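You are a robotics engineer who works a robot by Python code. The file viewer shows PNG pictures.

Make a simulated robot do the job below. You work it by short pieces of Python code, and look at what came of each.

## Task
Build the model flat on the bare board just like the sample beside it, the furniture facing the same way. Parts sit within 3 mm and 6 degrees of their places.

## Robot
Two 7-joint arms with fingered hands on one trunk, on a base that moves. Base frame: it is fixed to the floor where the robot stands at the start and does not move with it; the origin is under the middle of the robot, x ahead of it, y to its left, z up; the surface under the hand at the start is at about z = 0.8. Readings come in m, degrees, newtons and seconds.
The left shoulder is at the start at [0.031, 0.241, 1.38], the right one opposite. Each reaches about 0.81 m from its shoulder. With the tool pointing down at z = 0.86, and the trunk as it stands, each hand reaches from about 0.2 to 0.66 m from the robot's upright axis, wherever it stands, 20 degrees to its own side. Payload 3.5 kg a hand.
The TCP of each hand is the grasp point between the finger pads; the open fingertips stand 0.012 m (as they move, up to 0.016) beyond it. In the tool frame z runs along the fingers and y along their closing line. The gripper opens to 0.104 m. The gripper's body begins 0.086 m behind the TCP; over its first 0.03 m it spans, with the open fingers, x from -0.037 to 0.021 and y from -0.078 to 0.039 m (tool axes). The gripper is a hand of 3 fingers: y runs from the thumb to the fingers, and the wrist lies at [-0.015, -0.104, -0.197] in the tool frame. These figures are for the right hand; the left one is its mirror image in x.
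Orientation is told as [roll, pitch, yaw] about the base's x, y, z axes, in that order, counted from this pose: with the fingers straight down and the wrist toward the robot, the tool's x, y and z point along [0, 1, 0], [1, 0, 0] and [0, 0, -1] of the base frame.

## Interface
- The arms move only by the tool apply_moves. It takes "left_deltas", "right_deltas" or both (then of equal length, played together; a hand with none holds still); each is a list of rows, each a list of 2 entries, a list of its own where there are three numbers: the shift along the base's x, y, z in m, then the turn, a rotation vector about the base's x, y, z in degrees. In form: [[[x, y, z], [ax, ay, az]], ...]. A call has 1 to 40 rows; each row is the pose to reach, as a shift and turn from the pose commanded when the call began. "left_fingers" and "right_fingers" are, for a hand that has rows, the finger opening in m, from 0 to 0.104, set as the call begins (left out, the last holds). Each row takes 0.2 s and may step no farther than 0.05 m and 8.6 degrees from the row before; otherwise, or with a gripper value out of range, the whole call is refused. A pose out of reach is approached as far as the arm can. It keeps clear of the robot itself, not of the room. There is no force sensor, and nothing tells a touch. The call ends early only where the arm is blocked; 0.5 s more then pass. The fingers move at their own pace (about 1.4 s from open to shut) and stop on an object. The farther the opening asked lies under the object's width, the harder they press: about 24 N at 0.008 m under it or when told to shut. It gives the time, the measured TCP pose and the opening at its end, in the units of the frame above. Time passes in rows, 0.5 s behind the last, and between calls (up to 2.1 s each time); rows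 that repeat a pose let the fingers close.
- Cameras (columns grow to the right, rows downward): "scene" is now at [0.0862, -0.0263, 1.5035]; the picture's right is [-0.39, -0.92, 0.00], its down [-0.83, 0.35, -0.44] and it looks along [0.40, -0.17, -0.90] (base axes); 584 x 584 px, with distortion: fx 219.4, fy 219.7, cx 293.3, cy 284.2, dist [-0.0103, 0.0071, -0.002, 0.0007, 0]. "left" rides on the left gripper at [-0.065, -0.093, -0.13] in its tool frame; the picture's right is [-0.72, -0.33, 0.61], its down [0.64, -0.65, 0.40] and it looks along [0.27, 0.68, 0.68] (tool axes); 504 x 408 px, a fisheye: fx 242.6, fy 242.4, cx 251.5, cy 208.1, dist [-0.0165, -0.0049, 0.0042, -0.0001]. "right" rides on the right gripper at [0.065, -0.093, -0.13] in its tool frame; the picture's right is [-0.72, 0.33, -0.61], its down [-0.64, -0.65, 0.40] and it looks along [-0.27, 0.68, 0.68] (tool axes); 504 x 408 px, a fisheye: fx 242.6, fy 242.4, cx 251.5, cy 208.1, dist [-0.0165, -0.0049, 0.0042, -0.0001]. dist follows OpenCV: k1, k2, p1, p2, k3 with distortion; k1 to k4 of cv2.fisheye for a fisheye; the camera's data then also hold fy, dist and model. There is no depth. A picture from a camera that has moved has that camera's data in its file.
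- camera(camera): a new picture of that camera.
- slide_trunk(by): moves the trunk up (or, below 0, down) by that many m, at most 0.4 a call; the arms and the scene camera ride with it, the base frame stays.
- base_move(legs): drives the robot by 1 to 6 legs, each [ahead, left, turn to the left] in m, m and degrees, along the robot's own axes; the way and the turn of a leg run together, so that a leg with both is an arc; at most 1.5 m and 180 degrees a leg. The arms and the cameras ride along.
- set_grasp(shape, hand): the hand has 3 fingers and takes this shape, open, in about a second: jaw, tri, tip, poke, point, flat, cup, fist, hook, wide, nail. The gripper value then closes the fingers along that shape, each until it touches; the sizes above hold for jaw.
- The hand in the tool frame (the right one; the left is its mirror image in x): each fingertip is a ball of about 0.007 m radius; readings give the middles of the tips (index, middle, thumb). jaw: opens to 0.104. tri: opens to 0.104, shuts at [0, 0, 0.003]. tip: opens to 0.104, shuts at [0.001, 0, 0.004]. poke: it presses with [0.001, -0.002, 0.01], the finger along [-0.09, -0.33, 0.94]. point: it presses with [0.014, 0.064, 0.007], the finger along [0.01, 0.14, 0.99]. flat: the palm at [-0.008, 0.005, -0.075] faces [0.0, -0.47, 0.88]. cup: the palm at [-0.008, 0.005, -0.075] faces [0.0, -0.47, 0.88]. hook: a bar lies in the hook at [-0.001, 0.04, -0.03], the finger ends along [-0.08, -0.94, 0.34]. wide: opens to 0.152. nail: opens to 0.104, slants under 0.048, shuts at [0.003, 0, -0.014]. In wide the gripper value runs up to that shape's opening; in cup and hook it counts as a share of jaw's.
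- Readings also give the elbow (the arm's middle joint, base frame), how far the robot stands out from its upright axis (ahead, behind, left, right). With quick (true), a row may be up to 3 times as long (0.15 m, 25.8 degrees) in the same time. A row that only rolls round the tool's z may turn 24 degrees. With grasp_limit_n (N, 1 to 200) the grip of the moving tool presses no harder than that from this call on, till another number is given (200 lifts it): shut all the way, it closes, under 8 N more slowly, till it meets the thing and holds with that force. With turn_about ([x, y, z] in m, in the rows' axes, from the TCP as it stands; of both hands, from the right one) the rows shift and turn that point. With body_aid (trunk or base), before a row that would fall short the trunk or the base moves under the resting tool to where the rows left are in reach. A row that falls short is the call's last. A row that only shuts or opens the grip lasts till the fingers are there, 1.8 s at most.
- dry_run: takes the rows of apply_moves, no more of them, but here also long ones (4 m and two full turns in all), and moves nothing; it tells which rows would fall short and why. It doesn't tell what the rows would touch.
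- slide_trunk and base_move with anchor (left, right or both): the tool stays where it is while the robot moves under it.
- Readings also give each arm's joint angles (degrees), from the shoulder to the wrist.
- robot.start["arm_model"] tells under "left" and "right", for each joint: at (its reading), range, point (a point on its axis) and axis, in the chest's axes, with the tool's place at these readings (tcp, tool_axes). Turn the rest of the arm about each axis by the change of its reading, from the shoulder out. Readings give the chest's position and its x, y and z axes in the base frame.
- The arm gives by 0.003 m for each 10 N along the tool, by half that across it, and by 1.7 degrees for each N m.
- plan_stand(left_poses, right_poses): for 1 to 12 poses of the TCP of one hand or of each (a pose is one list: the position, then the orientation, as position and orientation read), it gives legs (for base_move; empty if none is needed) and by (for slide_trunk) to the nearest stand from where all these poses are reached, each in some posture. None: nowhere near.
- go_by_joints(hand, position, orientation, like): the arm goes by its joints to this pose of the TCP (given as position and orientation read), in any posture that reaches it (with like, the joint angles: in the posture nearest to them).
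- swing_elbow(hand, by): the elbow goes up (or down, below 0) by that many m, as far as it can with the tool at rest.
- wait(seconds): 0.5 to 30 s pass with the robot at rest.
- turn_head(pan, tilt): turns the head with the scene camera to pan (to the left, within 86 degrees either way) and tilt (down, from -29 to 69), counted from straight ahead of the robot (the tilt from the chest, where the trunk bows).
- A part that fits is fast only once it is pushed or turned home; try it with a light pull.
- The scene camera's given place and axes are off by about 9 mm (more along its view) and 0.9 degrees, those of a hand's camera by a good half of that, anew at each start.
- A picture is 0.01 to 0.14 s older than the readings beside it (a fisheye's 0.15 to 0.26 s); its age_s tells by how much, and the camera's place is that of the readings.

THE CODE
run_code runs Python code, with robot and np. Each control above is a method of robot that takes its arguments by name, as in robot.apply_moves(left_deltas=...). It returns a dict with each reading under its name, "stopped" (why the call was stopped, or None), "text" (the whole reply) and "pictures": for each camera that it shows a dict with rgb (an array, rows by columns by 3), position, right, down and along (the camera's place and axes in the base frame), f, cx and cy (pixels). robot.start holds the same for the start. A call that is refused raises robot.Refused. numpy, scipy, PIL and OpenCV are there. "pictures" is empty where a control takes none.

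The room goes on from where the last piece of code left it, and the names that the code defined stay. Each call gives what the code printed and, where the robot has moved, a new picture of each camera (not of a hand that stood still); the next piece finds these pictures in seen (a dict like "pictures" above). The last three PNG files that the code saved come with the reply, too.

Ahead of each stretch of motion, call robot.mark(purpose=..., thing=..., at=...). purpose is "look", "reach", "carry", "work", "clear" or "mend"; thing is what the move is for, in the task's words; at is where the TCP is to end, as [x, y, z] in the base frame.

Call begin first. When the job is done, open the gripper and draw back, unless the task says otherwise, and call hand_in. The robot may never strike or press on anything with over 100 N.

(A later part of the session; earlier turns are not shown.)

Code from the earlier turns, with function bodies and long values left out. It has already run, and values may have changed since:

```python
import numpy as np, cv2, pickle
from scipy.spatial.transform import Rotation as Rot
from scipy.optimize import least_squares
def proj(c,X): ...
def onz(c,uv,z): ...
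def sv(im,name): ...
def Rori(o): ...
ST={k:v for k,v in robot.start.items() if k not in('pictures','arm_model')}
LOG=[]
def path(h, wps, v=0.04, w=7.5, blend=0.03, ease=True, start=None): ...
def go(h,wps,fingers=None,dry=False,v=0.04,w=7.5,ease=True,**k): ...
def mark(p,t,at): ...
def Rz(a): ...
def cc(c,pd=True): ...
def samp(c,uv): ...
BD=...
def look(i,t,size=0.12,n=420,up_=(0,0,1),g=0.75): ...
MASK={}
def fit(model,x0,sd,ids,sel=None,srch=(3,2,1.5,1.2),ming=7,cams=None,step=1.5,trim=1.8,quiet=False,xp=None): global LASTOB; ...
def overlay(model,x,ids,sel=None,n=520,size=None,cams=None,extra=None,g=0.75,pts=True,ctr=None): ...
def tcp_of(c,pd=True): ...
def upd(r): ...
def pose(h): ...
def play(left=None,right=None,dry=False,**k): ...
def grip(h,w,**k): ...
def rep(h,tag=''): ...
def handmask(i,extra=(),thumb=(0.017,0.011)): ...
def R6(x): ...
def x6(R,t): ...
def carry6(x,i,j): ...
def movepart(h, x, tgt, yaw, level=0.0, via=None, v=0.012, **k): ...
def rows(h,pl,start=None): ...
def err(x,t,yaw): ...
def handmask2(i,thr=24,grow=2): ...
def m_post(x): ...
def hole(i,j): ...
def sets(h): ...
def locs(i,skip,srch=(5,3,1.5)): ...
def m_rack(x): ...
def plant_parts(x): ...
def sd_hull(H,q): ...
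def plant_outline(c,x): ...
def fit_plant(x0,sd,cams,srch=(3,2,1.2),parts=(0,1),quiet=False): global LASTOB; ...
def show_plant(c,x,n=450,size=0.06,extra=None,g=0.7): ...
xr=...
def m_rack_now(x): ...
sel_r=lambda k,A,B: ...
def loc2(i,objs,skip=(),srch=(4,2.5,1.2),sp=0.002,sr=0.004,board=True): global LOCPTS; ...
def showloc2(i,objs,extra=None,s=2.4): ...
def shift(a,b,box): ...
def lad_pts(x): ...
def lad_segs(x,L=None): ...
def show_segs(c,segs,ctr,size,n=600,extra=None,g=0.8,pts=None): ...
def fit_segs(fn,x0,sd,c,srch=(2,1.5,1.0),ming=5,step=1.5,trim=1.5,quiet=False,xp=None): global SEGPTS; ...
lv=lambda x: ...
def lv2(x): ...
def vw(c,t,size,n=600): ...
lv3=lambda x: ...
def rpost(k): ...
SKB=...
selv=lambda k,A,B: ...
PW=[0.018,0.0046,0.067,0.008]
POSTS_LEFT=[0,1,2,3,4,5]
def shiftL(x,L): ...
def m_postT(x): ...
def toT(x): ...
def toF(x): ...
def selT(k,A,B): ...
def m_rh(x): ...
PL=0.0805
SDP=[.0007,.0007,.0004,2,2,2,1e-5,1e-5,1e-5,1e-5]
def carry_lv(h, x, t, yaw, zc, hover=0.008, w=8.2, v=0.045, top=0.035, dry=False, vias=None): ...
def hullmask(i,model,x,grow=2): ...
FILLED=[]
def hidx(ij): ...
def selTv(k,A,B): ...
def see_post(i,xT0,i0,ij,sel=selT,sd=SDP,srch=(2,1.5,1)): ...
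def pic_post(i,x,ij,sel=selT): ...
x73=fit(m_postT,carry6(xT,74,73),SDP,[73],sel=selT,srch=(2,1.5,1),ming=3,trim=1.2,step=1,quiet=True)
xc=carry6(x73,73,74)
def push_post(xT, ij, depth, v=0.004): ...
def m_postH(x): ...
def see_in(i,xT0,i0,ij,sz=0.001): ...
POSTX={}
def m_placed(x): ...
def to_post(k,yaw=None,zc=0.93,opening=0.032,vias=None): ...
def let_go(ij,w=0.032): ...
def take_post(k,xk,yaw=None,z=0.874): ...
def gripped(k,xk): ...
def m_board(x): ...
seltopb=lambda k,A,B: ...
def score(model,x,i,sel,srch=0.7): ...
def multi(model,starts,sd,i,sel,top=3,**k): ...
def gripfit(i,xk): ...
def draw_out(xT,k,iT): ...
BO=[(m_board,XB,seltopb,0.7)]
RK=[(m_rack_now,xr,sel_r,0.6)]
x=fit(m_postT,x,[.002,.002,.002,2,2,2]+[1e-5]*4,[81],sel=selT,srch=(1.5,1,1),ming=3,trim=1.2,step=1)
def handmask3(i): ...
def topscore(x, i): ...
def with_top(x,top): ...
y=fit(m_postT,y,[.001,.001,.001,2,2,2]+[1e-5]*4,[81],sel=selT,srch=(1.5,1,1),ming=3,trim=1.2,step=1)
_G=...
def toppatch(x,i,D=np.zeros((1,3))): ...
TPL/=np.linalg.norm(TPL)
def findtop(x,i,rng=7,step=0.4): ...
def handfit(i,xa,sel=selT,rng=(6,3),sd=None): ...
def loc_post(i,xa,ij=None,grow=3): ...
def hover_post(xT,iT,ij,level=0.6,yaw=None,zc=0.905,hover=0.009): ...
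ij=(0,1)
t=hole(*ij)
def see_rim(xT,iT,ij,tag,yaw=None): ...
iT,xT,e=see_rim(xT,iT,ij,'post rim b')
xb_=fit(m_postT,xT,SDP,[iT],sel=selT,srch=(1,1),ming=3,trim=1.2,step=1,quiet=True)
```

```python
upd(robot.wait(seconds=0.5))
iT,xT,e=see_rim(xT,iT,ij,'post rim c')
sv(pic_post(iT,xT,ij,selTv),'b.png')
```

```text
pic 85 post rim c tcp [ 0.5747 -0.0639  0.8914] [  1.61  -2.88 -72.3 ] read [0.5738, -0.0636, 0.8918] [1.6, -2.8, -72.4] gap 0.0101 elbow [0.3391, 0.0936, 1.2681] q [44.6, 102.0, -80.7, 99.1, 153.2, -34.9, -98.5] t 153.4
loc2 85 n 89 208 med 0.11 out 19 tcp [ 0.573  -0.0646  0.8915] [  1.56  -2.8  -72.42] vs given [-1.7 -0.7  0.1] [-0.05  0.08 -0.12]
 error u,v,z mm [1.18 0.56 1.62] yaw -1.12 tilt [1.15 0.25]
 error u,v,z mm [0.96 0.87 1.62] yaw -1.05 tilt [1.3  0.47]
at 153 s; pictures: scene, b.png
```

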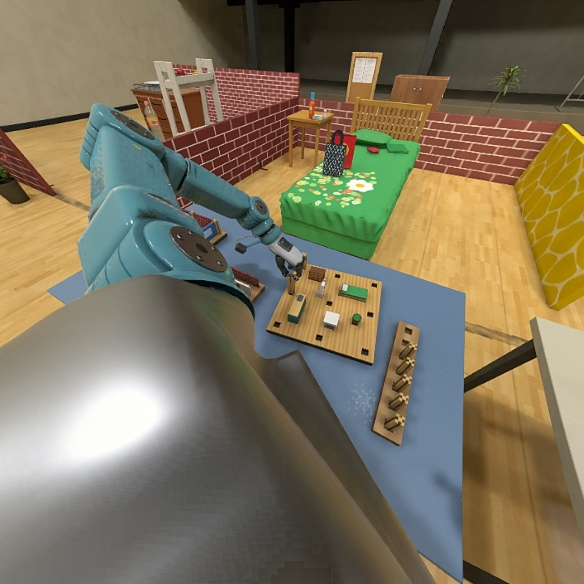

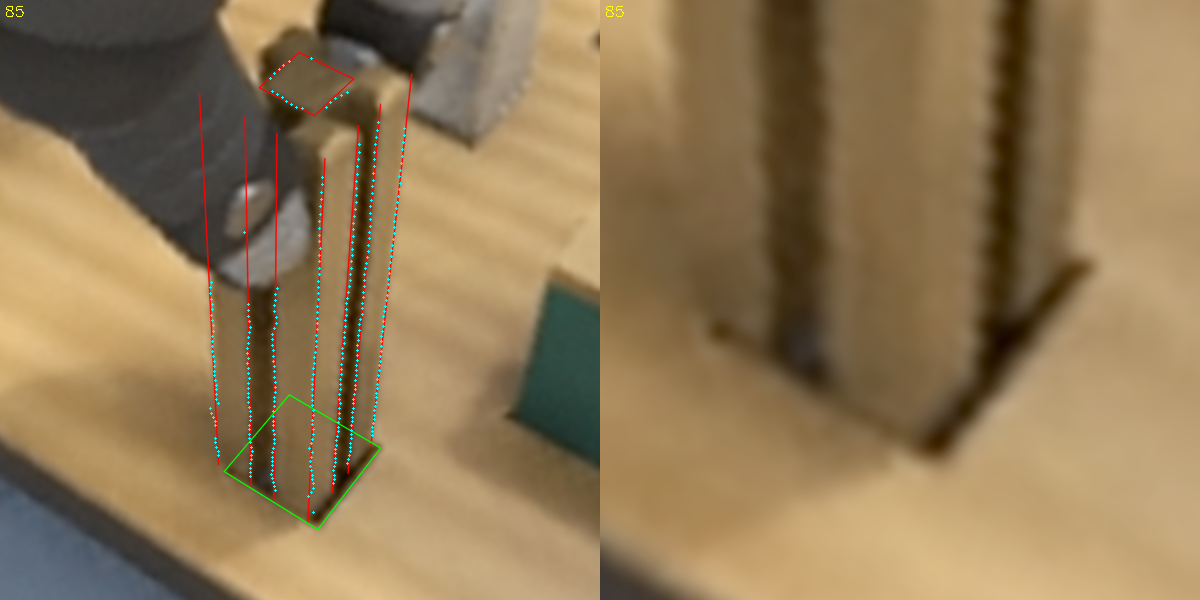

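```python
def soft(h,wps,v=0.004,w=3,**k):
    pl=path(h,wps,v=v,w=w,ease=False); p0,R0=pl[-2] if len(pl)>1 else pose(h); p1,R1=pl[-1]
    s=0.9; pm=(p0+(p1-p0)*s,Rot.from_rotvec(Rot.from_matrix(R1@R0.T).as_rotvec()*s).as_matrix()@R0)
    return play(**{h:rows(h,pl[:-1]+[pm,pl[-1]])},**k)
def movesoft(h,x,tgt,yaw,level=0.0,via=None,v=0.004,**k):
    p_,R_=pose(h); D=Rz(yaw-x[3])@Rot.from_rotvec([-level*x[4],-level*x[5],0],degrees=True).as_matrix()
    f=lambda t:np.array(t)+D@(p_-x[:3])
    return soft(h,[(f(q),D@R_) for q in (via or [])]+[(f(tgt),D@R_)],v=v,**k)
movesoft('left',toF(xT),t+[0,0,0.0011],BD[3],level=0)
iT,xT,e=see_rim(xT,iT,ij,'post rim d')
sv(pic_post(iT,xT,ij,selTv),'b.png')
```

```text
["left joints allow a turn about the tool's z of: [140.0, -70.0]"]
pic 86 post rim d tcp [ 0.5729 -0.0654  0.8898] [  1.54  -2.83 -71.42] read [0.5726, -0.0646, 0.8904] [1.7, -2.7, -71.3] gap 0.0101 elbow [0.3403, 0.0929, 1.2698] q [44.5, 102.3, -81.1, 100.0, 153.5, -33.5, -98.1] t 154.1
loc2 86 n 90 207 med 0.11 out 18 tcp [ 0.5723 -0.0651  0.8907] [  1.58  -2.79 -71.39] vs given [-0.6  0.3  0.8] [0.04 0.04 0.03]
 error u,v,z mm [0.21 0.56 0.76] yaw -0.02 tilt [1.3  0.48]
 error u,v,z mm [0.21 0.56 0.75] yaw 0.02 tilt [1.29 0.46]
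at 154 s; pictures: scene, b.png
```

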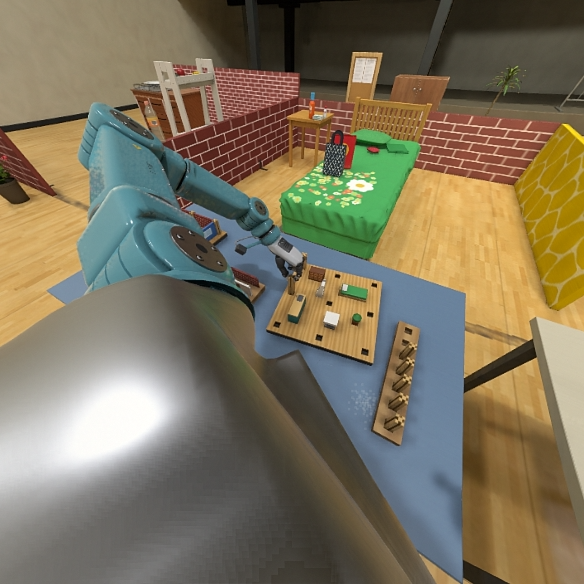

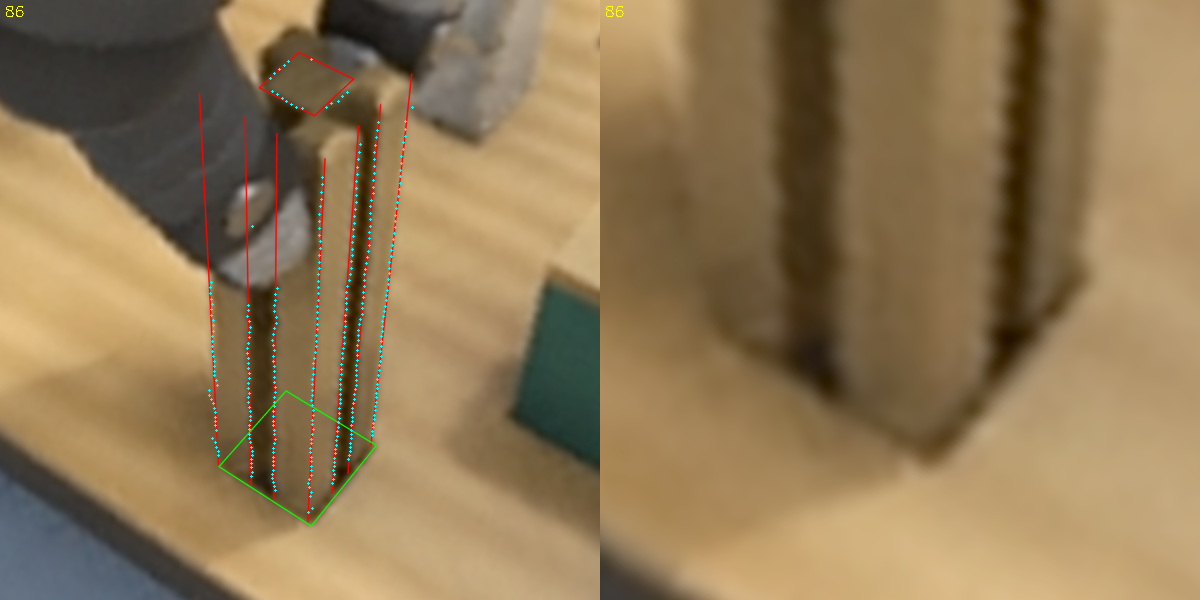

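```python
def start_in(xT,iT,ij,yaw=None):
    t=hole(*ij); yaw=BD[3] if yaw is None else yaw; xF=toF(xT); mark('work','post',t+[0,0,0.055])
    p_,R_=pose('left'); D=Rz(yaw-xF[3]); f=lambda q:np.array(q)+D@(p_-xF[:3]); z0=min(xF[2]-t[2],0.0012)
    pl=[(f(t+[0,0,z]),D@R_) for z in (z0,z0-0.0005,-0.0012,-0.0037,-0.004)]
    play(left=rows('left',pl))
    return see_rim(xT,iT,ij,'post started',yaw)
iT,xT,e=start_in(xT,iT,ij)
sv(pic_post(iT,xT,ij,selTv),'b.png')
```

```text
["left joints allow a turn about the tool's z of: [140.0, -60.0]"]
pic 87 post started tcp [ 0.5731 -0.0663  0.8848] [  1.46  -2.86 -71.26] read [0.572, -0.0644, 0.8869] [1.7, -2.8, -71.3] gap 0.0095 elbow [0.3444, 0.0931, 1.2658] q [44.6, 101.7, -81.7, 99.5, 154.0, -33.2, -98.9] t 155.3
loc2 87 n 92 210 med 0.11 out 16 tcp [ 0.5718 -0.0661  0.8866] [  1.51  -2.85 -71.39] vs given [-1.3  0.2  1.8] [ 0.05  0.   -0.13]
 error u,v,z mm [-0.71 -0.26 -3.29] yaw 0.01 tilt [1.21 0.51]
 error u,v,z mm [-0.23  0.06 -3.3 ] yaw -1.67 tilt [1.29 0.45]
at 155 s; pictures: scene, left, b.png
```

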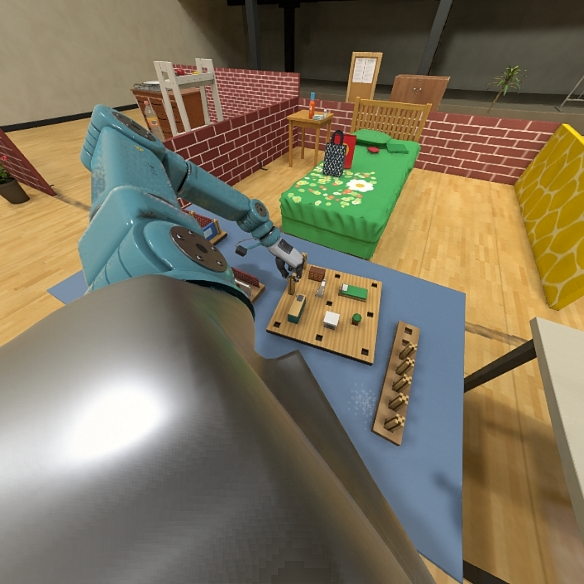

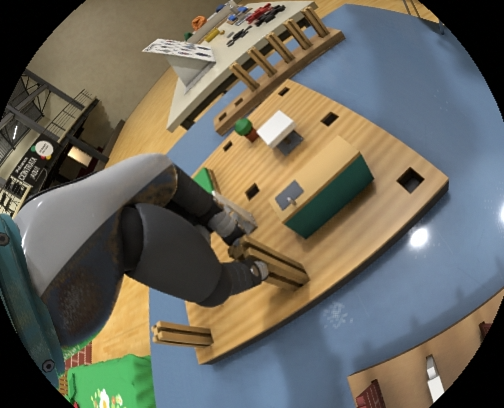

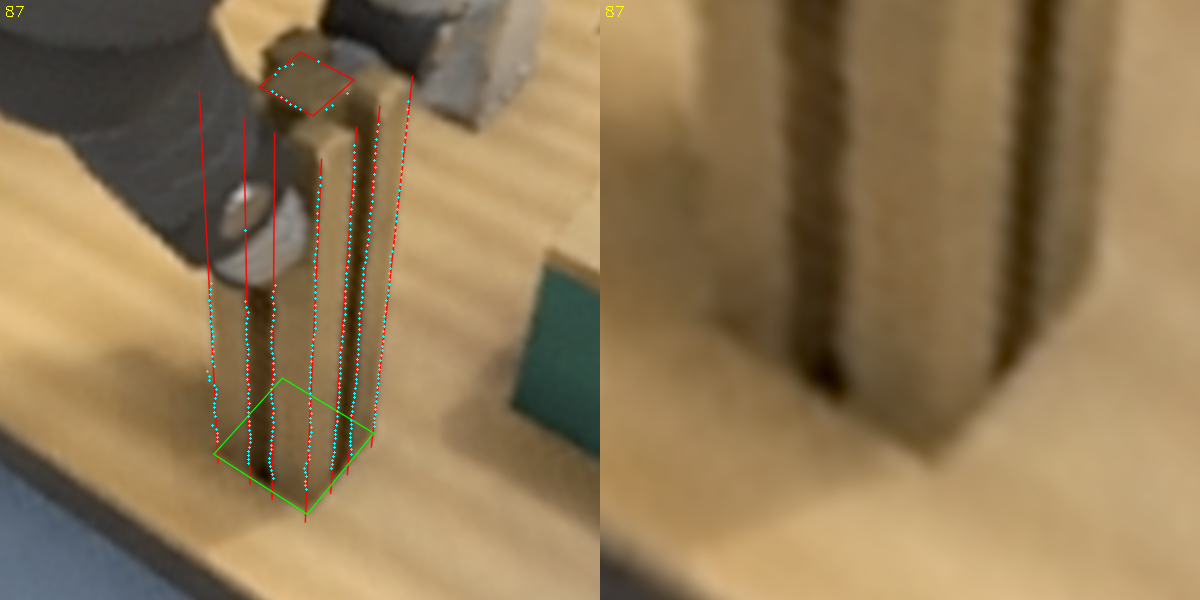

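```python
def see_in(i,xT0,i0,ij,sz=0.001):
    xa=carry6(xT0,i0,i) if i0 is not None else xT0; loc_post(i,xa,ij,3)
    if i0 is not None: xa=carry6(xT0,i0,i)
    t=hole(*ij); err(toF(xa),t,xa[3])
    x=fit(m_postH,xa,[.0007,.0007,sz,2,2,2]+[1e-5]*4,[i],sel=selTv,srch=(2,1.5,1),ming=3,trim=2,step=1,quiet=True); err(toF(x),t,BD[3]); print(' top above board %.1f'%((x[2]-BD[2])*1000)); return x
def push_post(xT,ij,depth,v=0.004):
    p_,R_=pose('left'); t=hole(*ij); g=xT[:3]-R6(xT)[:,2]*0.014; d=np.r_[(t-g)[:2]*0.8,t[2]-depth+PL-xT[2]]
    print(' push',(d*1000).round(1)); soft('left',[(p_+d*[1,1,0.4],None),(p_+d,None)],v=v)
def finish_post(xT,iT,ij):
    mark('work','post',hole(*ij)+[0,0,0.052]); push_post(xT,ij,0.0178)
    i=rep('left','post home'); x=see_in(i,xT,iT,ij); ims=overlay(m_postH,x,[i],sel=selTv,n=500,size=0.085)
    if x[2]-BD[2]>0.0665: sv(ims[0],'a.png'); return None,i,x
    i,x=let_go(ij); ims+=overlay(m_postH,x,[i],sel=selTv,n=500,size=0.085); sv(np.hstack(ims),'a.png')
    return abs(x[2]-BD[2]-0.065)<0.002 and np.abs(x[4:6]).max()<3,i,x
ok,iT,xT=finish_post(xT,iT,ij); print(ok)
```

```text
push [ -0.2   1.2 -14.5]
["left joints allow a turn about the tool's z of: [140.0, -60.0]"]
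pic 88 post home tcp [ 0.5736 -0.0641  0.8734] [  1.66  -3.04 -71.28] read [0.5729, -0.0658, 0.8748] [1.6, -3.0, -71.3] gap 0.0103 elbow [0.3493, 0.0912, 1.2585] q [45.0, 100.0, -83.6, 97.7, 156.0, -32.8, -101.7] t 156.7
loc2 88 n 93 210 med 0.12 out 16 tcp [ 0.5724 -0.065   0.8744] [  1.62  -3.07 -71.37] vs given [-1.2 -0.8  1. ] [-0.03 -0.03 -0.09]
 error u,v,z mm [  0.79   0.66 -15.49] yaw 0.00 tilt [1.13 0.27]
 error u,v,z mm [ -0.24   0.59 -15.58] yaw -1.09 tilt [1.02 1.25]
 top above board 64.9
["left joints allow a turn about the tool's z of: [140.0, -60.0]"]
pic 89 post free tcp [ 0.5724 -0.0644  0.8704] [  1.49  -2.77 -71.3 ] read [0.5728, -0.064, 0.8711] [1.6, -2.7, -71.3] gap 0.0335 elbow [0.3481, 0.0937, 1.2572] q [44.8, 99.7, -83.8, 97.5, 155.9, -32.6, -101.8] t 158.5
loc2 89 n 91 205 med 0.11 out 14 tcp [ 0.5719 -0.064   0.8708] [  1.52  -2.81 -71.42] vs given [-0.5  0.4  0.4] [ 0.03 -0.03 -0.11]
 error u,v,z mm [  0.    0.  -15.7] yaw 0.00 tilt [0. 0.]
 error u,v,z mm [ -0.05   0.16 -15.  ] yaw 0.04 tilt [0.45 0.47]
 top above board 65.5
True
at 158 s; pictures: scene, left, a.png
```

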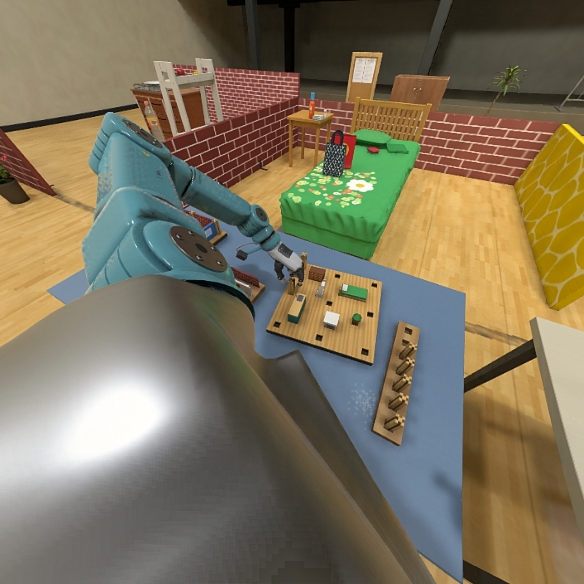

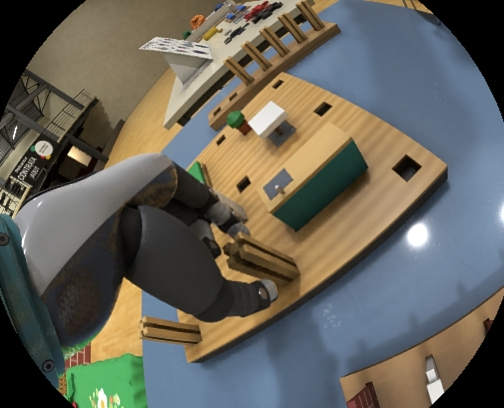

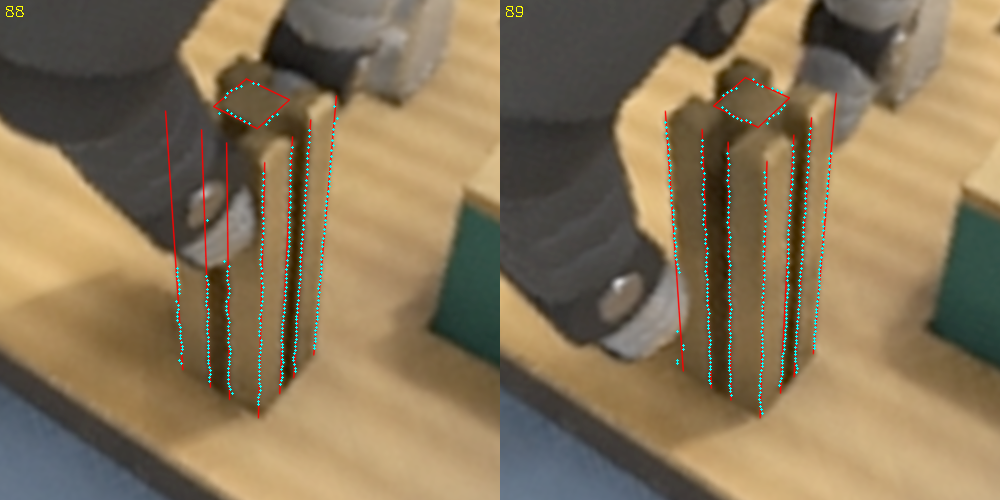

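```python
def gos(h,wps,fingers=None,v=0.04,w=7.5,**k):
    pl=path(h,wps,v=v,w=w); p0,R0=pl[-2] if len(pl)>1 else pose(h); p1,R1=pl[-1]
    s=0.9; pm=(p0+(p1-p0)*s,Rot.from_rotvec(Rot.from_matrix(R1@R0.T).as_rotvec()*s).as_matrix()@R0)
    if fingers is not None: k[h+'_fingers']=fingers
    return play(**{h:rows(h,pl[:-1]+[pm,pl[-1]])},**k)
PINCH=np.array([-0.0006,-0.0006,0])
def loc_rack(i,refit=True):
    # on the board first, then the rack (it is loose)
    loc2(i,BO,skip=SKB+tuple(hidx(q) for q in FILLED))
    x=fit(m_rack_now,xr,[.002,.002,1e-5,.7,1e-3,1e-3]+[1e-6]*5,[i],sel=sel_r,srch=(3,2,1.2),quiet=True); print(' rack moved',((x-xr)[:2]*1000).round(2),(x-xr)[3].round(2)); xr[:4]=x[:4]
def to_post(k,yaw=None,zc=0.93,opening=0.032,vias=None):
    p_,R_=pose('left'); pk=rpost(k); yaw=xr[3]-90 if yaw is None else yaw; g=pk*[1,1,0]-Rori([0,0,yaw])@PINCH
    d=(g-p_)*[1,1,0]; u=d/np.linalg.norm(d)
    wp=[(p_*[1,1,0]+[0,0,0.906],None,0.02),(p_*[1,1,0]+[0,0,zc]+u*0.035,None)]+(vias or [])+[(g+[0,0,zc]-u*0.035,[0,0,yaw]),(g+[0,0,0.917],None),(g+[0,0,0.904],None,0.014)]
    r=go('left',wp+[(g+[0,0,0.874],None)],dry=True,w=8.2,v=0.045)
    if not r['text'].startswith('every'): return None
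    mark('reach','post',g+[0,0,0.904]); gos('left',wp,w=8.2,v=0.045,fingers=opening)
    i=rep('left','over post %d'%k); handmask(i,thumb=(0.015,0.009)); loc_rack(i); pk=rpost(k)
    x=fit(m_post,np.r_[pk,xr[3],0,0,PW],[.0007,.0007,1e-5,2,1,1]+[1e-5]*4,[i],sel=selv,srch=(2,1.5,1),ming=5,trim=3,quiet=True)
    print(' post',k,'off',((x[:3]-pk)*1000).round(2),'yaw,tilt',x[3:6].round(2)); return i,x
i,xk=to_post(4); sv(np.hstack(overlay(m_post,xk,[i],sel=selv,n=600,size=0.1)),'b.png')
```

```text
DRY: every row is in reach
["left joints allow a turn about the tool's z of: [160.0, -100.0]"]
pic 90 over post 4 tcp [ 0.5873 -0.4446  0.9035] [ -0.05   0.07 -79.33] read [0.5881, -0.4448, 0.9029] [-0.1, 0.1, -79.3] gap 0.0331 elbow [0.4723, -0.0809, 1.0832] q [49.9, 44.4, -55.3, 104.1, 64.7, -59.7, -8.3] t 161.5
loc2 90 n 40 63 med 0.08 out 0 tcp [ 0.5872 -0.4454  0.9032] [ -0.07   0.03 -79.24] vs given [-0.1 -0.7 -0.3] [-0.02 -0.04  0.09]
 rack moved [ 0.02 -0.  ] 0.01
 post 4 off [ 0.03  0.04 -0.  ] yaw,tilt [10.66  0.1  -0.03]
at 162 s; pictures: scene, left, b.png
```

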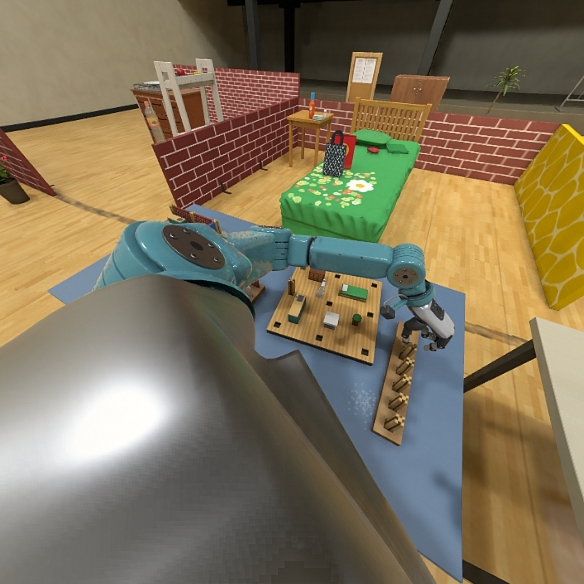

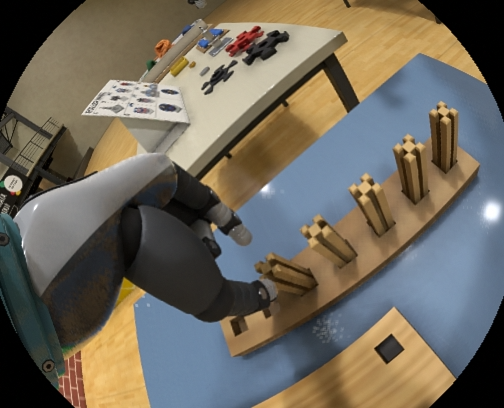

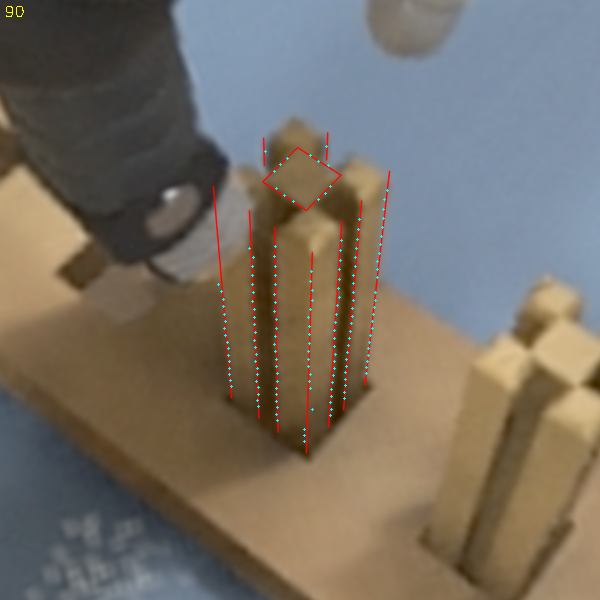

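```python
def take_post(k,xk,yaw=None,z=0.874,N=6):
    yaw=xr[3]-90 if yaw is None else yaw; top=xk[:3]+R6(xk)[:,2]*0.053; g=top*[1,1,0]-Rori([0,0,yaw])@PINCH+[0,0,z]
    mark('reach','post',g); gos('left',[(g+[0,0,0.015],[0,0,yaw]),(g,None)],v=0.014,fingers=0.027)
    i=rep('left','around post'); handmask(i,thumb=(0.015,0.009)); loc2(i,RK+BO,skip=SKB+tuple(hidx(q) for q in FILLED))
    p_,R_=tcp_of(i); e=R_.T@(top*[1,1,0]+[0,0,p_[2]]-p_)-PINCH; print(' post off the pinch',(e*1000).round(2),ST['left_fingertips'])
    if abs(e[0])>0.0016 or abs(e[1])>0.0016: return None
    grip('left',0.0,grasp_limit_n=N); return gripped(k,xk)
def gripped(k,xk):
    if k in POSTS_LEFT: POSTS_LEFT.remove(k)
    i=rep('left','post gripped'); hm=handmask2(i).copy(); MASK[i]=hm|hullmask(i,m_post,xk,6); loc2(i,RK+BO,skip=SKB+tuple(hidx(q) for q in FILLED)); handmask3(i)
    x=toT(xk); d,s=findtop(x,i,10); top=x[:3]+d; z=top-(xk[:3]-[0,0,0.006]); z/=np.linalg.norm(z)
    R=Rot.align_vectors([z],[[0,0,1]])[0].as_matrix()@Rz(xk[3]); x=toF(np.r_[x6(R,top),xk[6:]])
    x=fit(m_post,x,[.0007,.0007,.0002,2,2,2]+[1e-5]*4,[i],sel=selv,srch=(1.5,1.2,1),ming=4,trim=2,quiet=True)
    p_,R_=tcp_of(i); print(' gripped: ncc %.2f'%s,(x[:3]-xk[:3]).round(4),'yaw,tilt',x[3:6].round(2),'in tool',(R_.T@(x[:3]+R6(x)[:,2]*0.053-p_)*1000).round(1),ST['left_fingertips'])
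    xT=toT(x); xT[8]=PL; return i,xT
res=take_post(4,xk)
if res: iT,xT=res; sv(overlay(m_postT,xT,[iT],sel=selTv,n=600,size=0.1)[0],'b.png')
```

```text
["left joints allow a turn about the tool's z of: [160.0, -120.0]"]
pic 91 around post tcp [ 0.589  -0.4434  0.875 ] [  0.26   0.08 -79.53] read [0.5888, -0.4435, 0.8761] [0.3, 0.2, -79.6] gap 0.0281 elbow [0.4683, -0.0846, 1.0778] q [47.5, 43.6, -56.3, 101.2, 63.4, -56.4, -10.9] t 162.6
loc2 91 n 47 417 med 0.08 out 16 tcp [ 0.5878 -0.4431  0.8768] [  0.29  -0.   -79.51] vs given [-1.2  0.4  1.8] [ 0.04 -0.09  0.02]
 post off the pinch [-0.21  0.89 -0.  ] [[-0.0004, 0.0207, 0.004], [0.0088, -0.0042, -0.047], [-0.0002, -0.0212, 0.0029]]
["left joints allow a turn about the tool's z of: [160.0, -120.0]"]
pic 92 post gripped tcp [ 0.5889 -0.4435  0.8752] [  0.24   0.06 -79.52] read [0.5887, -0.4434, 0.8763] [0.3, 0.1, -79.6] gap 0.0126 elbow [0.4674, -0.0845, 1.0752] q [47.4, 43.6, -56.3, 101.3, 63.4, -56.4, -10.8] t 164.1
loc2 92 n 47 402 med 0.08 out 14 tcp [ 0.5878 -0.4431  0.8754] [  0.28   0.04 -79.53] vs given [-1.2  0.3  0.2] [ 0.04 -0.02 -0.01]
 gripped: ncc 0.89 [-0.0007  0.0007  0.    ] yaw,tilt [13.51 -0.98  0.95] in tool [-0.3 -1.4  4. ] [[-0.0003, 0.0126, 0.0031], [0.0091, -0.0037, -0.0524], [-0.0002, -0.0127, 0.003]]
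at 164 s; pictures: scene, left, b.png
```

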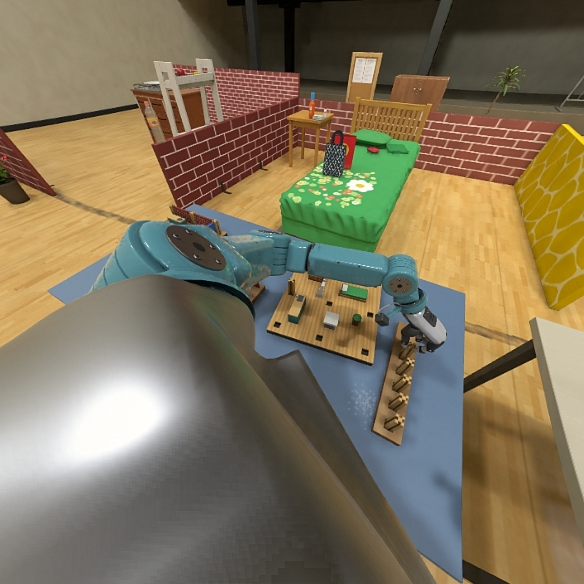

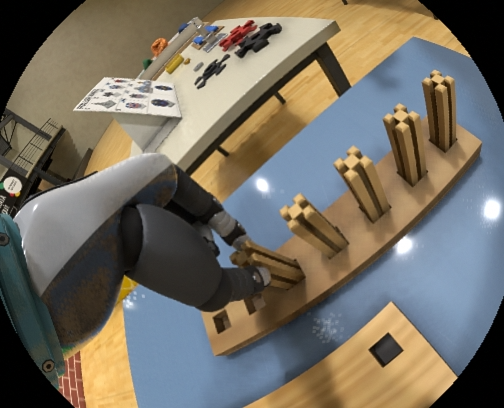

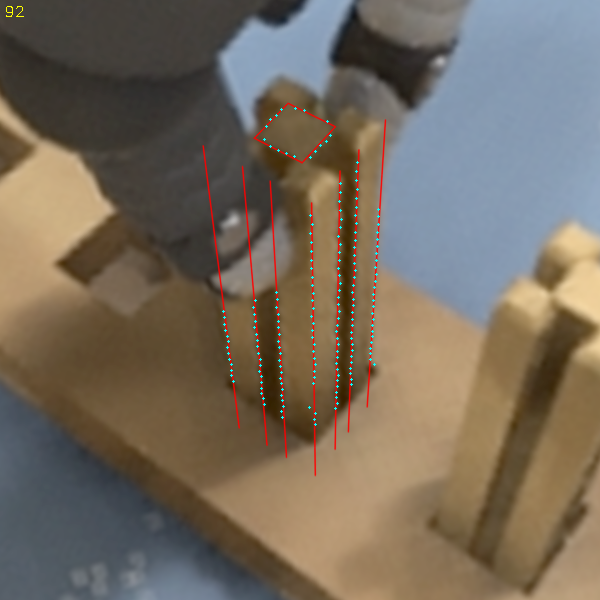

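```python
def carry_post(xT,iT,ij,k,yaw=None,zc=0.902,hover=0.009,vias=None,N=12,level=0.5):
    t=hole(*ij); yaw=BD[3] if yaw is None else yaw; p_,R_=pose('left'); g=xT[:3]-R6(xT)[:,2]*0.014
    R=R6(np.r_[xT[:4],xT[4:6]*level]); x=toF(np.r_[x6(R,g+R[:,2]*0.014),xT[6:]])
    D=Rz(yaw-x[3])@Rot.from_rotvec([-x[4],-x[5],0],degrees=True).as_matrix(); f=lambda q:np.array(q)+D@(p_-x[:3])
    d=(t-x[:3])*[1,1,0]; u=d/np.linalg.norm(d); dz=zc-x[2]; e=(rpost(k)-g)*[1,1,0]*0.4
    wp=[(p_+e+[0,0,0.018],None,0.009),(p_+[0,0,dz-0.02],None,0.035),(p_+[0,0,dz]+u*0.035,None)]+(vias or [])+[(f(t*[1,1,0]+[0,0,zc]-u*0.03),D@R_),(f(t*[1,1,0]+[0,0,zc-0.014]),None),(f(t+[0,0,0.035]),None,0.035),(f(t+[0,0,hover]),None,0.018)]
    r=go('left',wp+[(f(t-[0,0,0.018]),None)],dry=True,w=8.2,v=0.045)
    if not r['text'].startswith('every'): print(r['text'][:700]); return None
    mark('carry','post',f(t+[0,0,hover])); gos('left',wp,w=8.2,v=0.045,grasp_limit_n=N)
    i=rep('left','post over hole'); loc_post(i,carry6(xT,iT,i),None,6); x=handfit(i,carry6(xT,iT,i),rng=(4,4))
    loc_post(i,x,None,2); x=fit(m_postT,x,SDP,[i],sel=selT,srch=(1.5,1,1),ming=3,trim=1.2,step=1,quiet=True); err(toF(x),t,yaw); return i,x
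ij=(-1,1); t=hole(*ij)
res=carry_post(xT,iT,ij,4)
if res: iT,xT=res; sv(pic_post(iT,xT,ij),'b.png')
```

```text
DRY: every row is in reach
["left joints allow a turn about the tool's z of: [190.0, -40.0]"]
pic 93 post over hole tcp [ 0.4516 -0.1099  0.8984] [  0.8    0.6  -74.03] read [0.4512, -0.1103, 0.8996] [0.6, 0.7, -74.0] gap 0.0068 elbow [0.2823, 0.1042, 1.3026] q [55.3, 114.7, -98.4, 128.7, 126.7, -20.2, -78.5] t 167.7
loc2 93 n 30 150 med 0.08 out 0 tcp [ 0.4505 -0.1113  0.8981] [  0.77   0.51 -74.07] vs given [-1.1 -1.4 -0.2] [-0.03 -0.08 -0.04]
 scores [242, 242, 242, 242]
 top shift [-0.2 -2.6  0. ] ncc 0.53 yaw,tilt [11.71  3.56 -0.05] top in tool [ -0.    1.1 -10.4] axis [-0.3  2.9]
loc2 93 n 41 150 med 0.07 out 0 tcp [ 0.4505 -0.1113  0.898 ] [  0.79   0.49 -74.07] vs given [-1.2 -1.4 -0.3] [-0.   -0.11 -0.04]
 error u,v,z mm [1.91 1.57 7.5 ] yaw -7.46 tilt [ 3.55 -0.04]
at 168 s; pictures: scene, left, b.png
```

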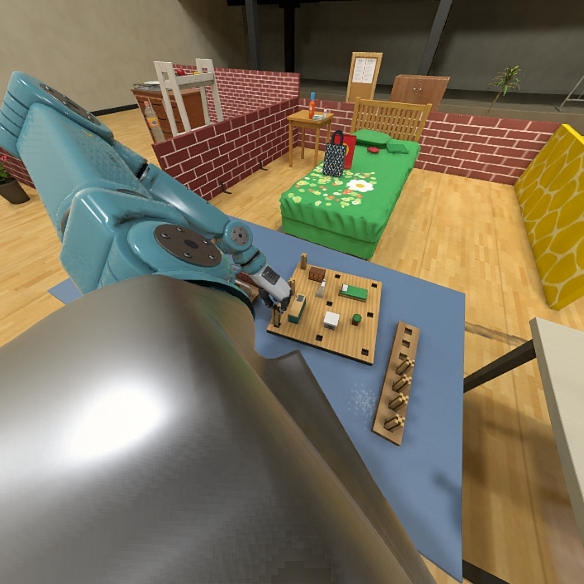

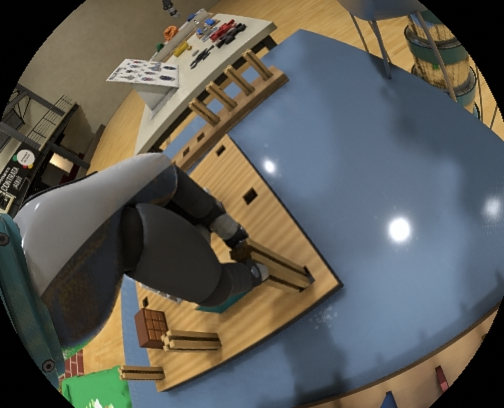

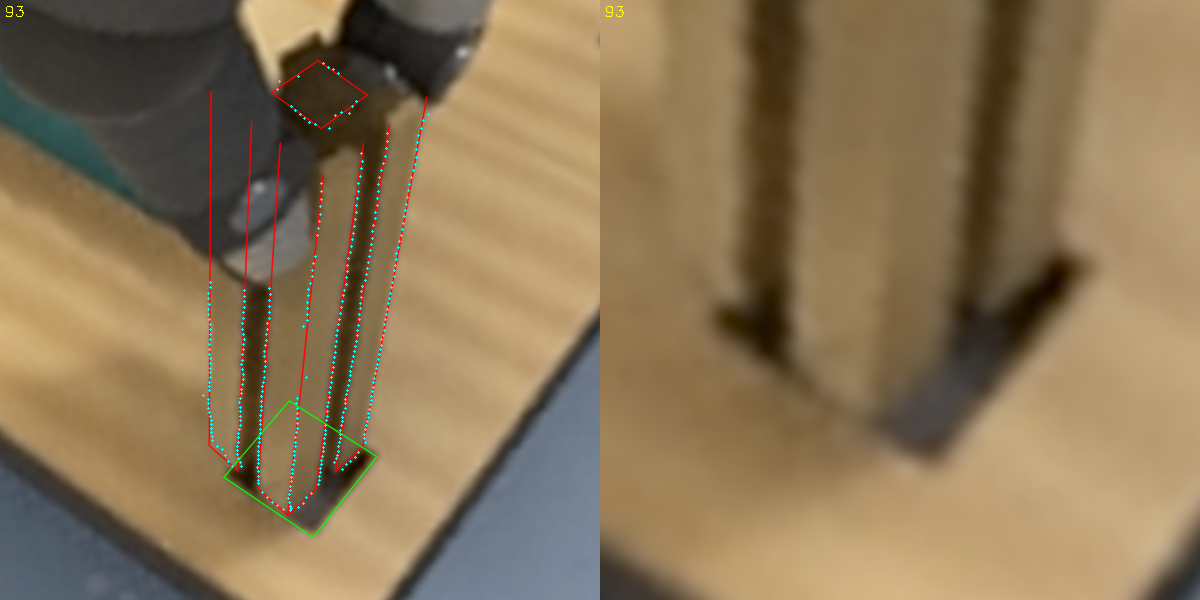

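```python
print(ST['left_fingertips'])
for j in (71,76,81,86,92,93): print(j,LOG[j]['st']['left_fingertips'],LOG[j]['st']['left_finger_gap'])
ims=[]
for j in (72,86,93):
    p_,R_=tcp_of(j); ims.append(look(j,p_+R_@[0,0,-0.005],0.06,500,up_=-R_[:,2],g=0.5)['rgb'])
sv(np.hstack(ims),'b.png')
```

```text
[[-0.001, 0.0078, 0.0027], [0.009, -0.0018, -0.0582], [0.0006, -0.0098, 0.0015]]
71 [[-0.0004, 0.01, 0.0034], [0.0088, -0.0015, -0.0587], [-0.0013, -0.0143, 0.002]] 0.0126
76 [[-0.0009, 0.01, 0.0027], [0.0088, -0.0015, -0.0587], [-0.0006, -0.0136, 0.0016]] 0.0132
81 [[-0.0011, 0.0101, 0.0029], [0.0081, -0.002, -0.0584], [0.0, -0.0085, 0.0019]] 0.0094
86 [[-0.0011, 0.0101, 0.0029], [0.0081, -0.002, -0.0584], [-0.0005, -0.0077, 0.0022]] 0.0101
92 [[-0.0003, 0.0126, 0.0031], [0.0091, -0.0037, -0.0524], [-0.0002, -0.0127, 0.003]] 0.0126
93 [[-0.001, 0.0078, 0.0027], [0.009, -0.0018, -0.0582], [0.0006, -0.0098, 0.0015]] 0.0068
at 168 s; pictures: b.png
```

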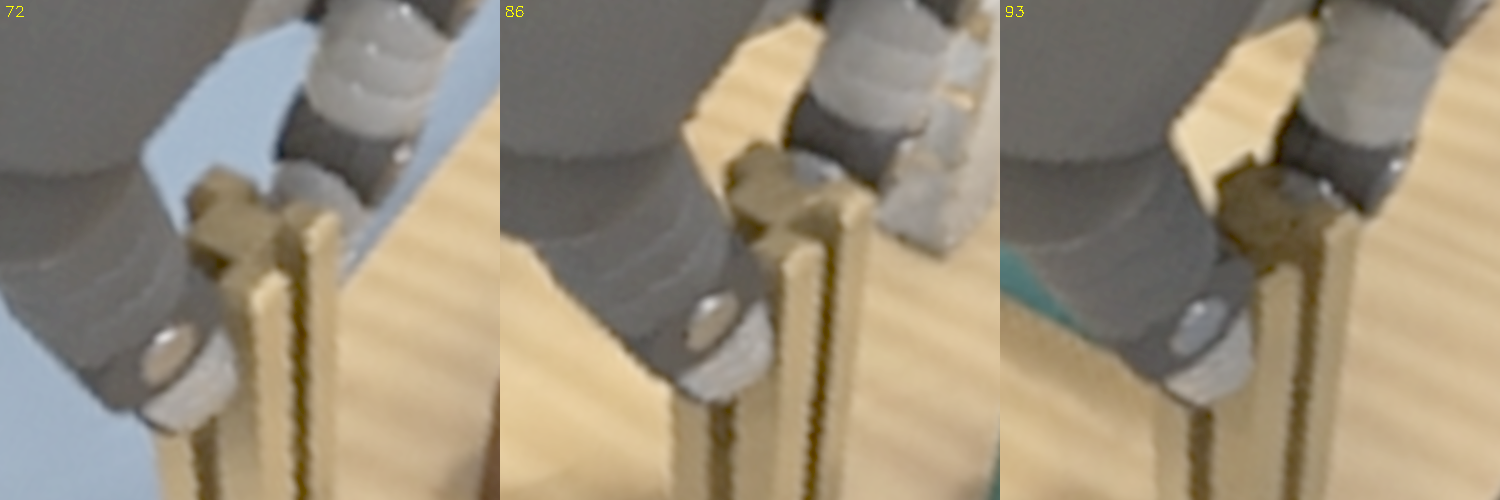

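```python
r=movepart('left',toF(xT),t+[0,0,-0.018],BD[3],level=1,via=[t+[0,0,0.003]],v=0.01,dry=True)
if r['text'].startswith('every'):
    mark('carry','post',t+[0,0,0.07])
    movesoft('left',toF(xT),t+[0,0,0.003],BD[3],level=1)
    iT,xT,e=see_rim(xT,iT,ij,'post rim')
    sv(pic_post(iT,xT,ij,selTv),'b.png')
```

```text
DRY: every row is in reach
["left joints allow a turn about the tool's z of: [190.0, -40.0]"]
pic 94 post rim tcp [ 0.4499 -0.1088  0.8952] [ -0.4   -2.67 -66.75] read [0.4507, -0.1087, 0.8953] [-0.4, -2.7, -66.7] gap 0.0068 elbow [0.2614, 0.1062, 1.2923] q [63.0, 116.6, -107.7, 128.0, 134.1, -17.5, -83.3] t 168.7
loc2 94 n 27 156 med 0.09 out 0 tcp [ 0.4497 -0.11    0.8946] [  0.05  -2.72 -67.25] vs given [-0.2 -1.2 -0.6] [ 0.45 -0.06 -0.5 ]
 error u,v,z mm [ 0.49 -0.76  4.01] yaw -0.64 tilt [ 0.28 -0.18]
 error u,v,z mm [ 0.84 -0.45  4.  ] yaw -0.38 tilt [ 0.37 -0.49]
at 169 s; pictures: scene, left, b.png
```

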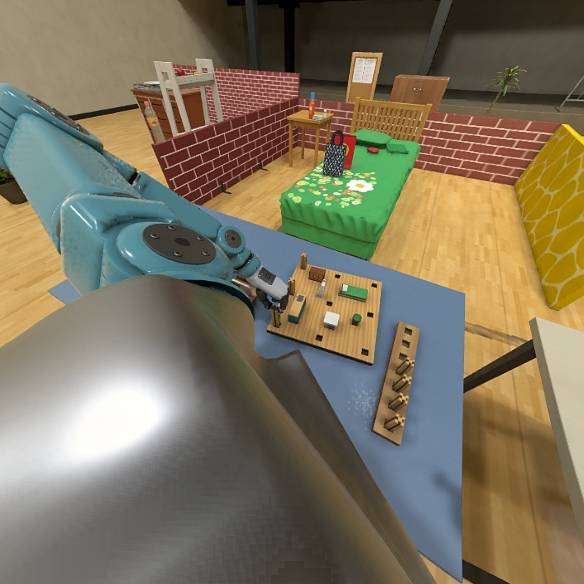

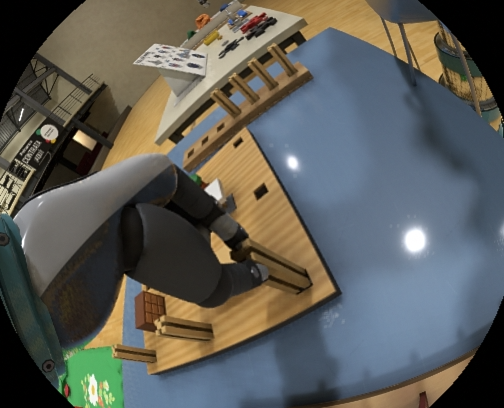

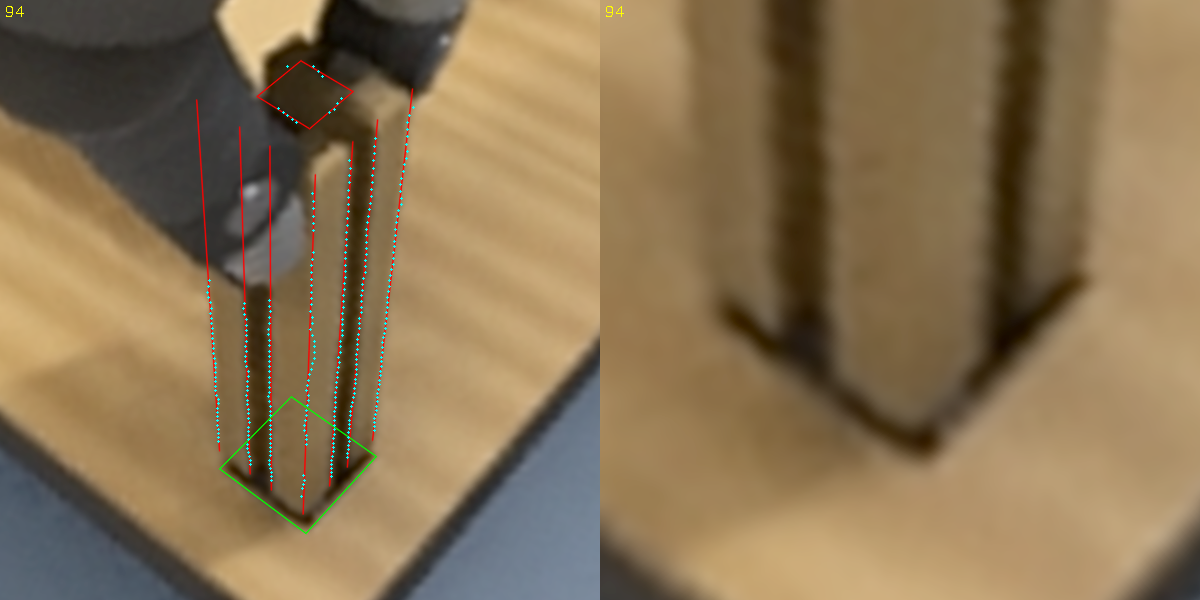

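```python
from scipy.special import erf
def tail(pl,h,ss=(0.85,0.98)):
    p0,R0=pl[-2] if len(pl)>1 else pose(h); p1,R1=pl[-1]; r=Rot.from_matrix(R1@R0.T).as_rotvec()
    return pl[:-1]+[(p0+(p1-p0)*s,Rot.from_rotvec(r*s).as_matrix()@R0) for s in ss]+[pl[-1]]
def soft(h,wps,v=0.005,w=4,**k): return play(**{h:rows(h,tail(path(h,wps,v=v,w=w,ease=False),h))},**k)
def gos(h,wps,fingers=None,v=0.04,w=7.5,**k):
    if fingers is not None: k[h+'_fingers']=fingers
    return play(**{h:rows(h,tail(path(h,wps,v=v,w=w),h,(0.9,)))},**k)
def gaps(i,ij,xF,dark=38,plot=False):
    # dark gap between the hole's near rims and the foot, mm in the board's plane; returns [(axis,sign,offset along,gap,rim shift)]
    c=cc(i); t=hole(*ij); Rb=Rz(BD[3]); o=Rb.T@(c['position']-t); hw=BD[5]/2; out=[]
    e=Rb.T@(onz(c,proj(c,xF[:3]),t[2])[0]-t)
    for ax in (0,1):
        sg=np.sign(o[ax])
        for al in (-0.0056,0.0056):
            s=np.arange(-5.5,3.6,0.2)*1e-3; P=np.zeros((len(s),3,3)); P[...,ax]=sg*(hw+s[:,None]); P[...,1-ax]=e[1-ax]+al+np.array([-0.0012,0,0.0012])
            v=(samp(c,proj(c,P.reshape(-1,3)@Rb.T+t))@[0.5,0.4,0.1]).reshape(len(s),3).mean(1); s=s*1e3
            def mdl(q): a=0.5*(1+erf((s-(q[0]-q[1]))/0.65/2**.5)); b=0.5*(1+erf((s-q[0])/0.65/2**.5)); return q[2]*(1-a)+q[4]*(a-b)+q[3]*b
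            r=least_squares(lambda q:np.r_[(mdl(q)-v)/3,q[0]/0.25,(q[4]-dark)/8],[0,1,v[0],v[-1],dark],bounds=([-2,0,0,0,0],[2,5,255,255,120]))
            out.append((ax,sg,al,r.x[1],r.x[0],r.x[4],np.sqrt(np.mean((mdl(r.x)-v)**2))))
    return np.array(out),e,o
def gap_report(i,ij,xT):
    xF=toF(xT); G,e,o=gaps(i,ij,xF); cl=(BD[5]-0.018)/2*1e3
    pred=[cl-np.sign(o[a])*e[a]*1e3 for a in (0,1)]; meas=[G[G[:,0]==a,3].mean() for a in(0,1)]
    print(' gaps u',G[:2,3].round(2),'v',G[2:,3].round(2),'pred',np.round(pred,2),'rim',G[:,4].round(2),'dark',G[:,5].round(0),'z %.2f'%((xF[2]-BD[2])*1e3))
    return np.array([-(meas[a]-pred[a])*np.sign(o[a]) for a in(0,1)]),meas
F0=list(FILLED)
print('history'); gap_report(74,(1,1),xc); 
upd(robot.wait(seconds=0.5))
iT,xT,e=see_rim(xT,iT,ij,'post rim b'); print(gap_report(iT,ij,xT))
sv(pic_post(iT,xT,ij,selTv),'b.png')
```

```text
history
 gaps u [1.7  2.04] v [0.91 0.34] pred [0.18 0.49] rim [-0.1   0.13  0.16  0.49] dark [72. 78. 42. 37.] z 0.88
pic 95 post rim b tcp [ 0.4501 -0.1091  0.8952] [ -0.41  -2.64 -66.8 ] read [0.4509, -0.1089, 0.8952] [-0.4, -2.7, -66.7] gap 0.0068 elbow [0.2614, 0.1062, 1.2923] q [63.0, 116.6, -107.6, 128.0, 134.0, -17.5, -83.2] t 169.2
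loc2 95 n 29 157 med 0.08 out 1 tcp [ 0.4498 -0.109   0.8944] [ -0.36  -2.85 -66.69] vs given [-0.3  0.1 -0.8] [ 0.05 -0.21  0.11]
 error u,v,z mm [0.8  0.32 3.76] yaw 0.16 tilt [ 0.09 -0.16]
 error u,v,z mm [0.48 0.74 3.76] yaw 0.57 tilt [0.22 0.13]
 gaps u [1.3  2.08] v [1.43 0.51] pred [2.23 1.32] rim [-0.24 -0.08 -0.05 -0.14] dark [12. 46. 30. 38.] z 3.76
(array([-0.5377617 ,  0.34837489]), [np.float64(1.6913838442840914), np.float64(0.9696492606476448)])
at 169 s; pictures: scene, b.png
```

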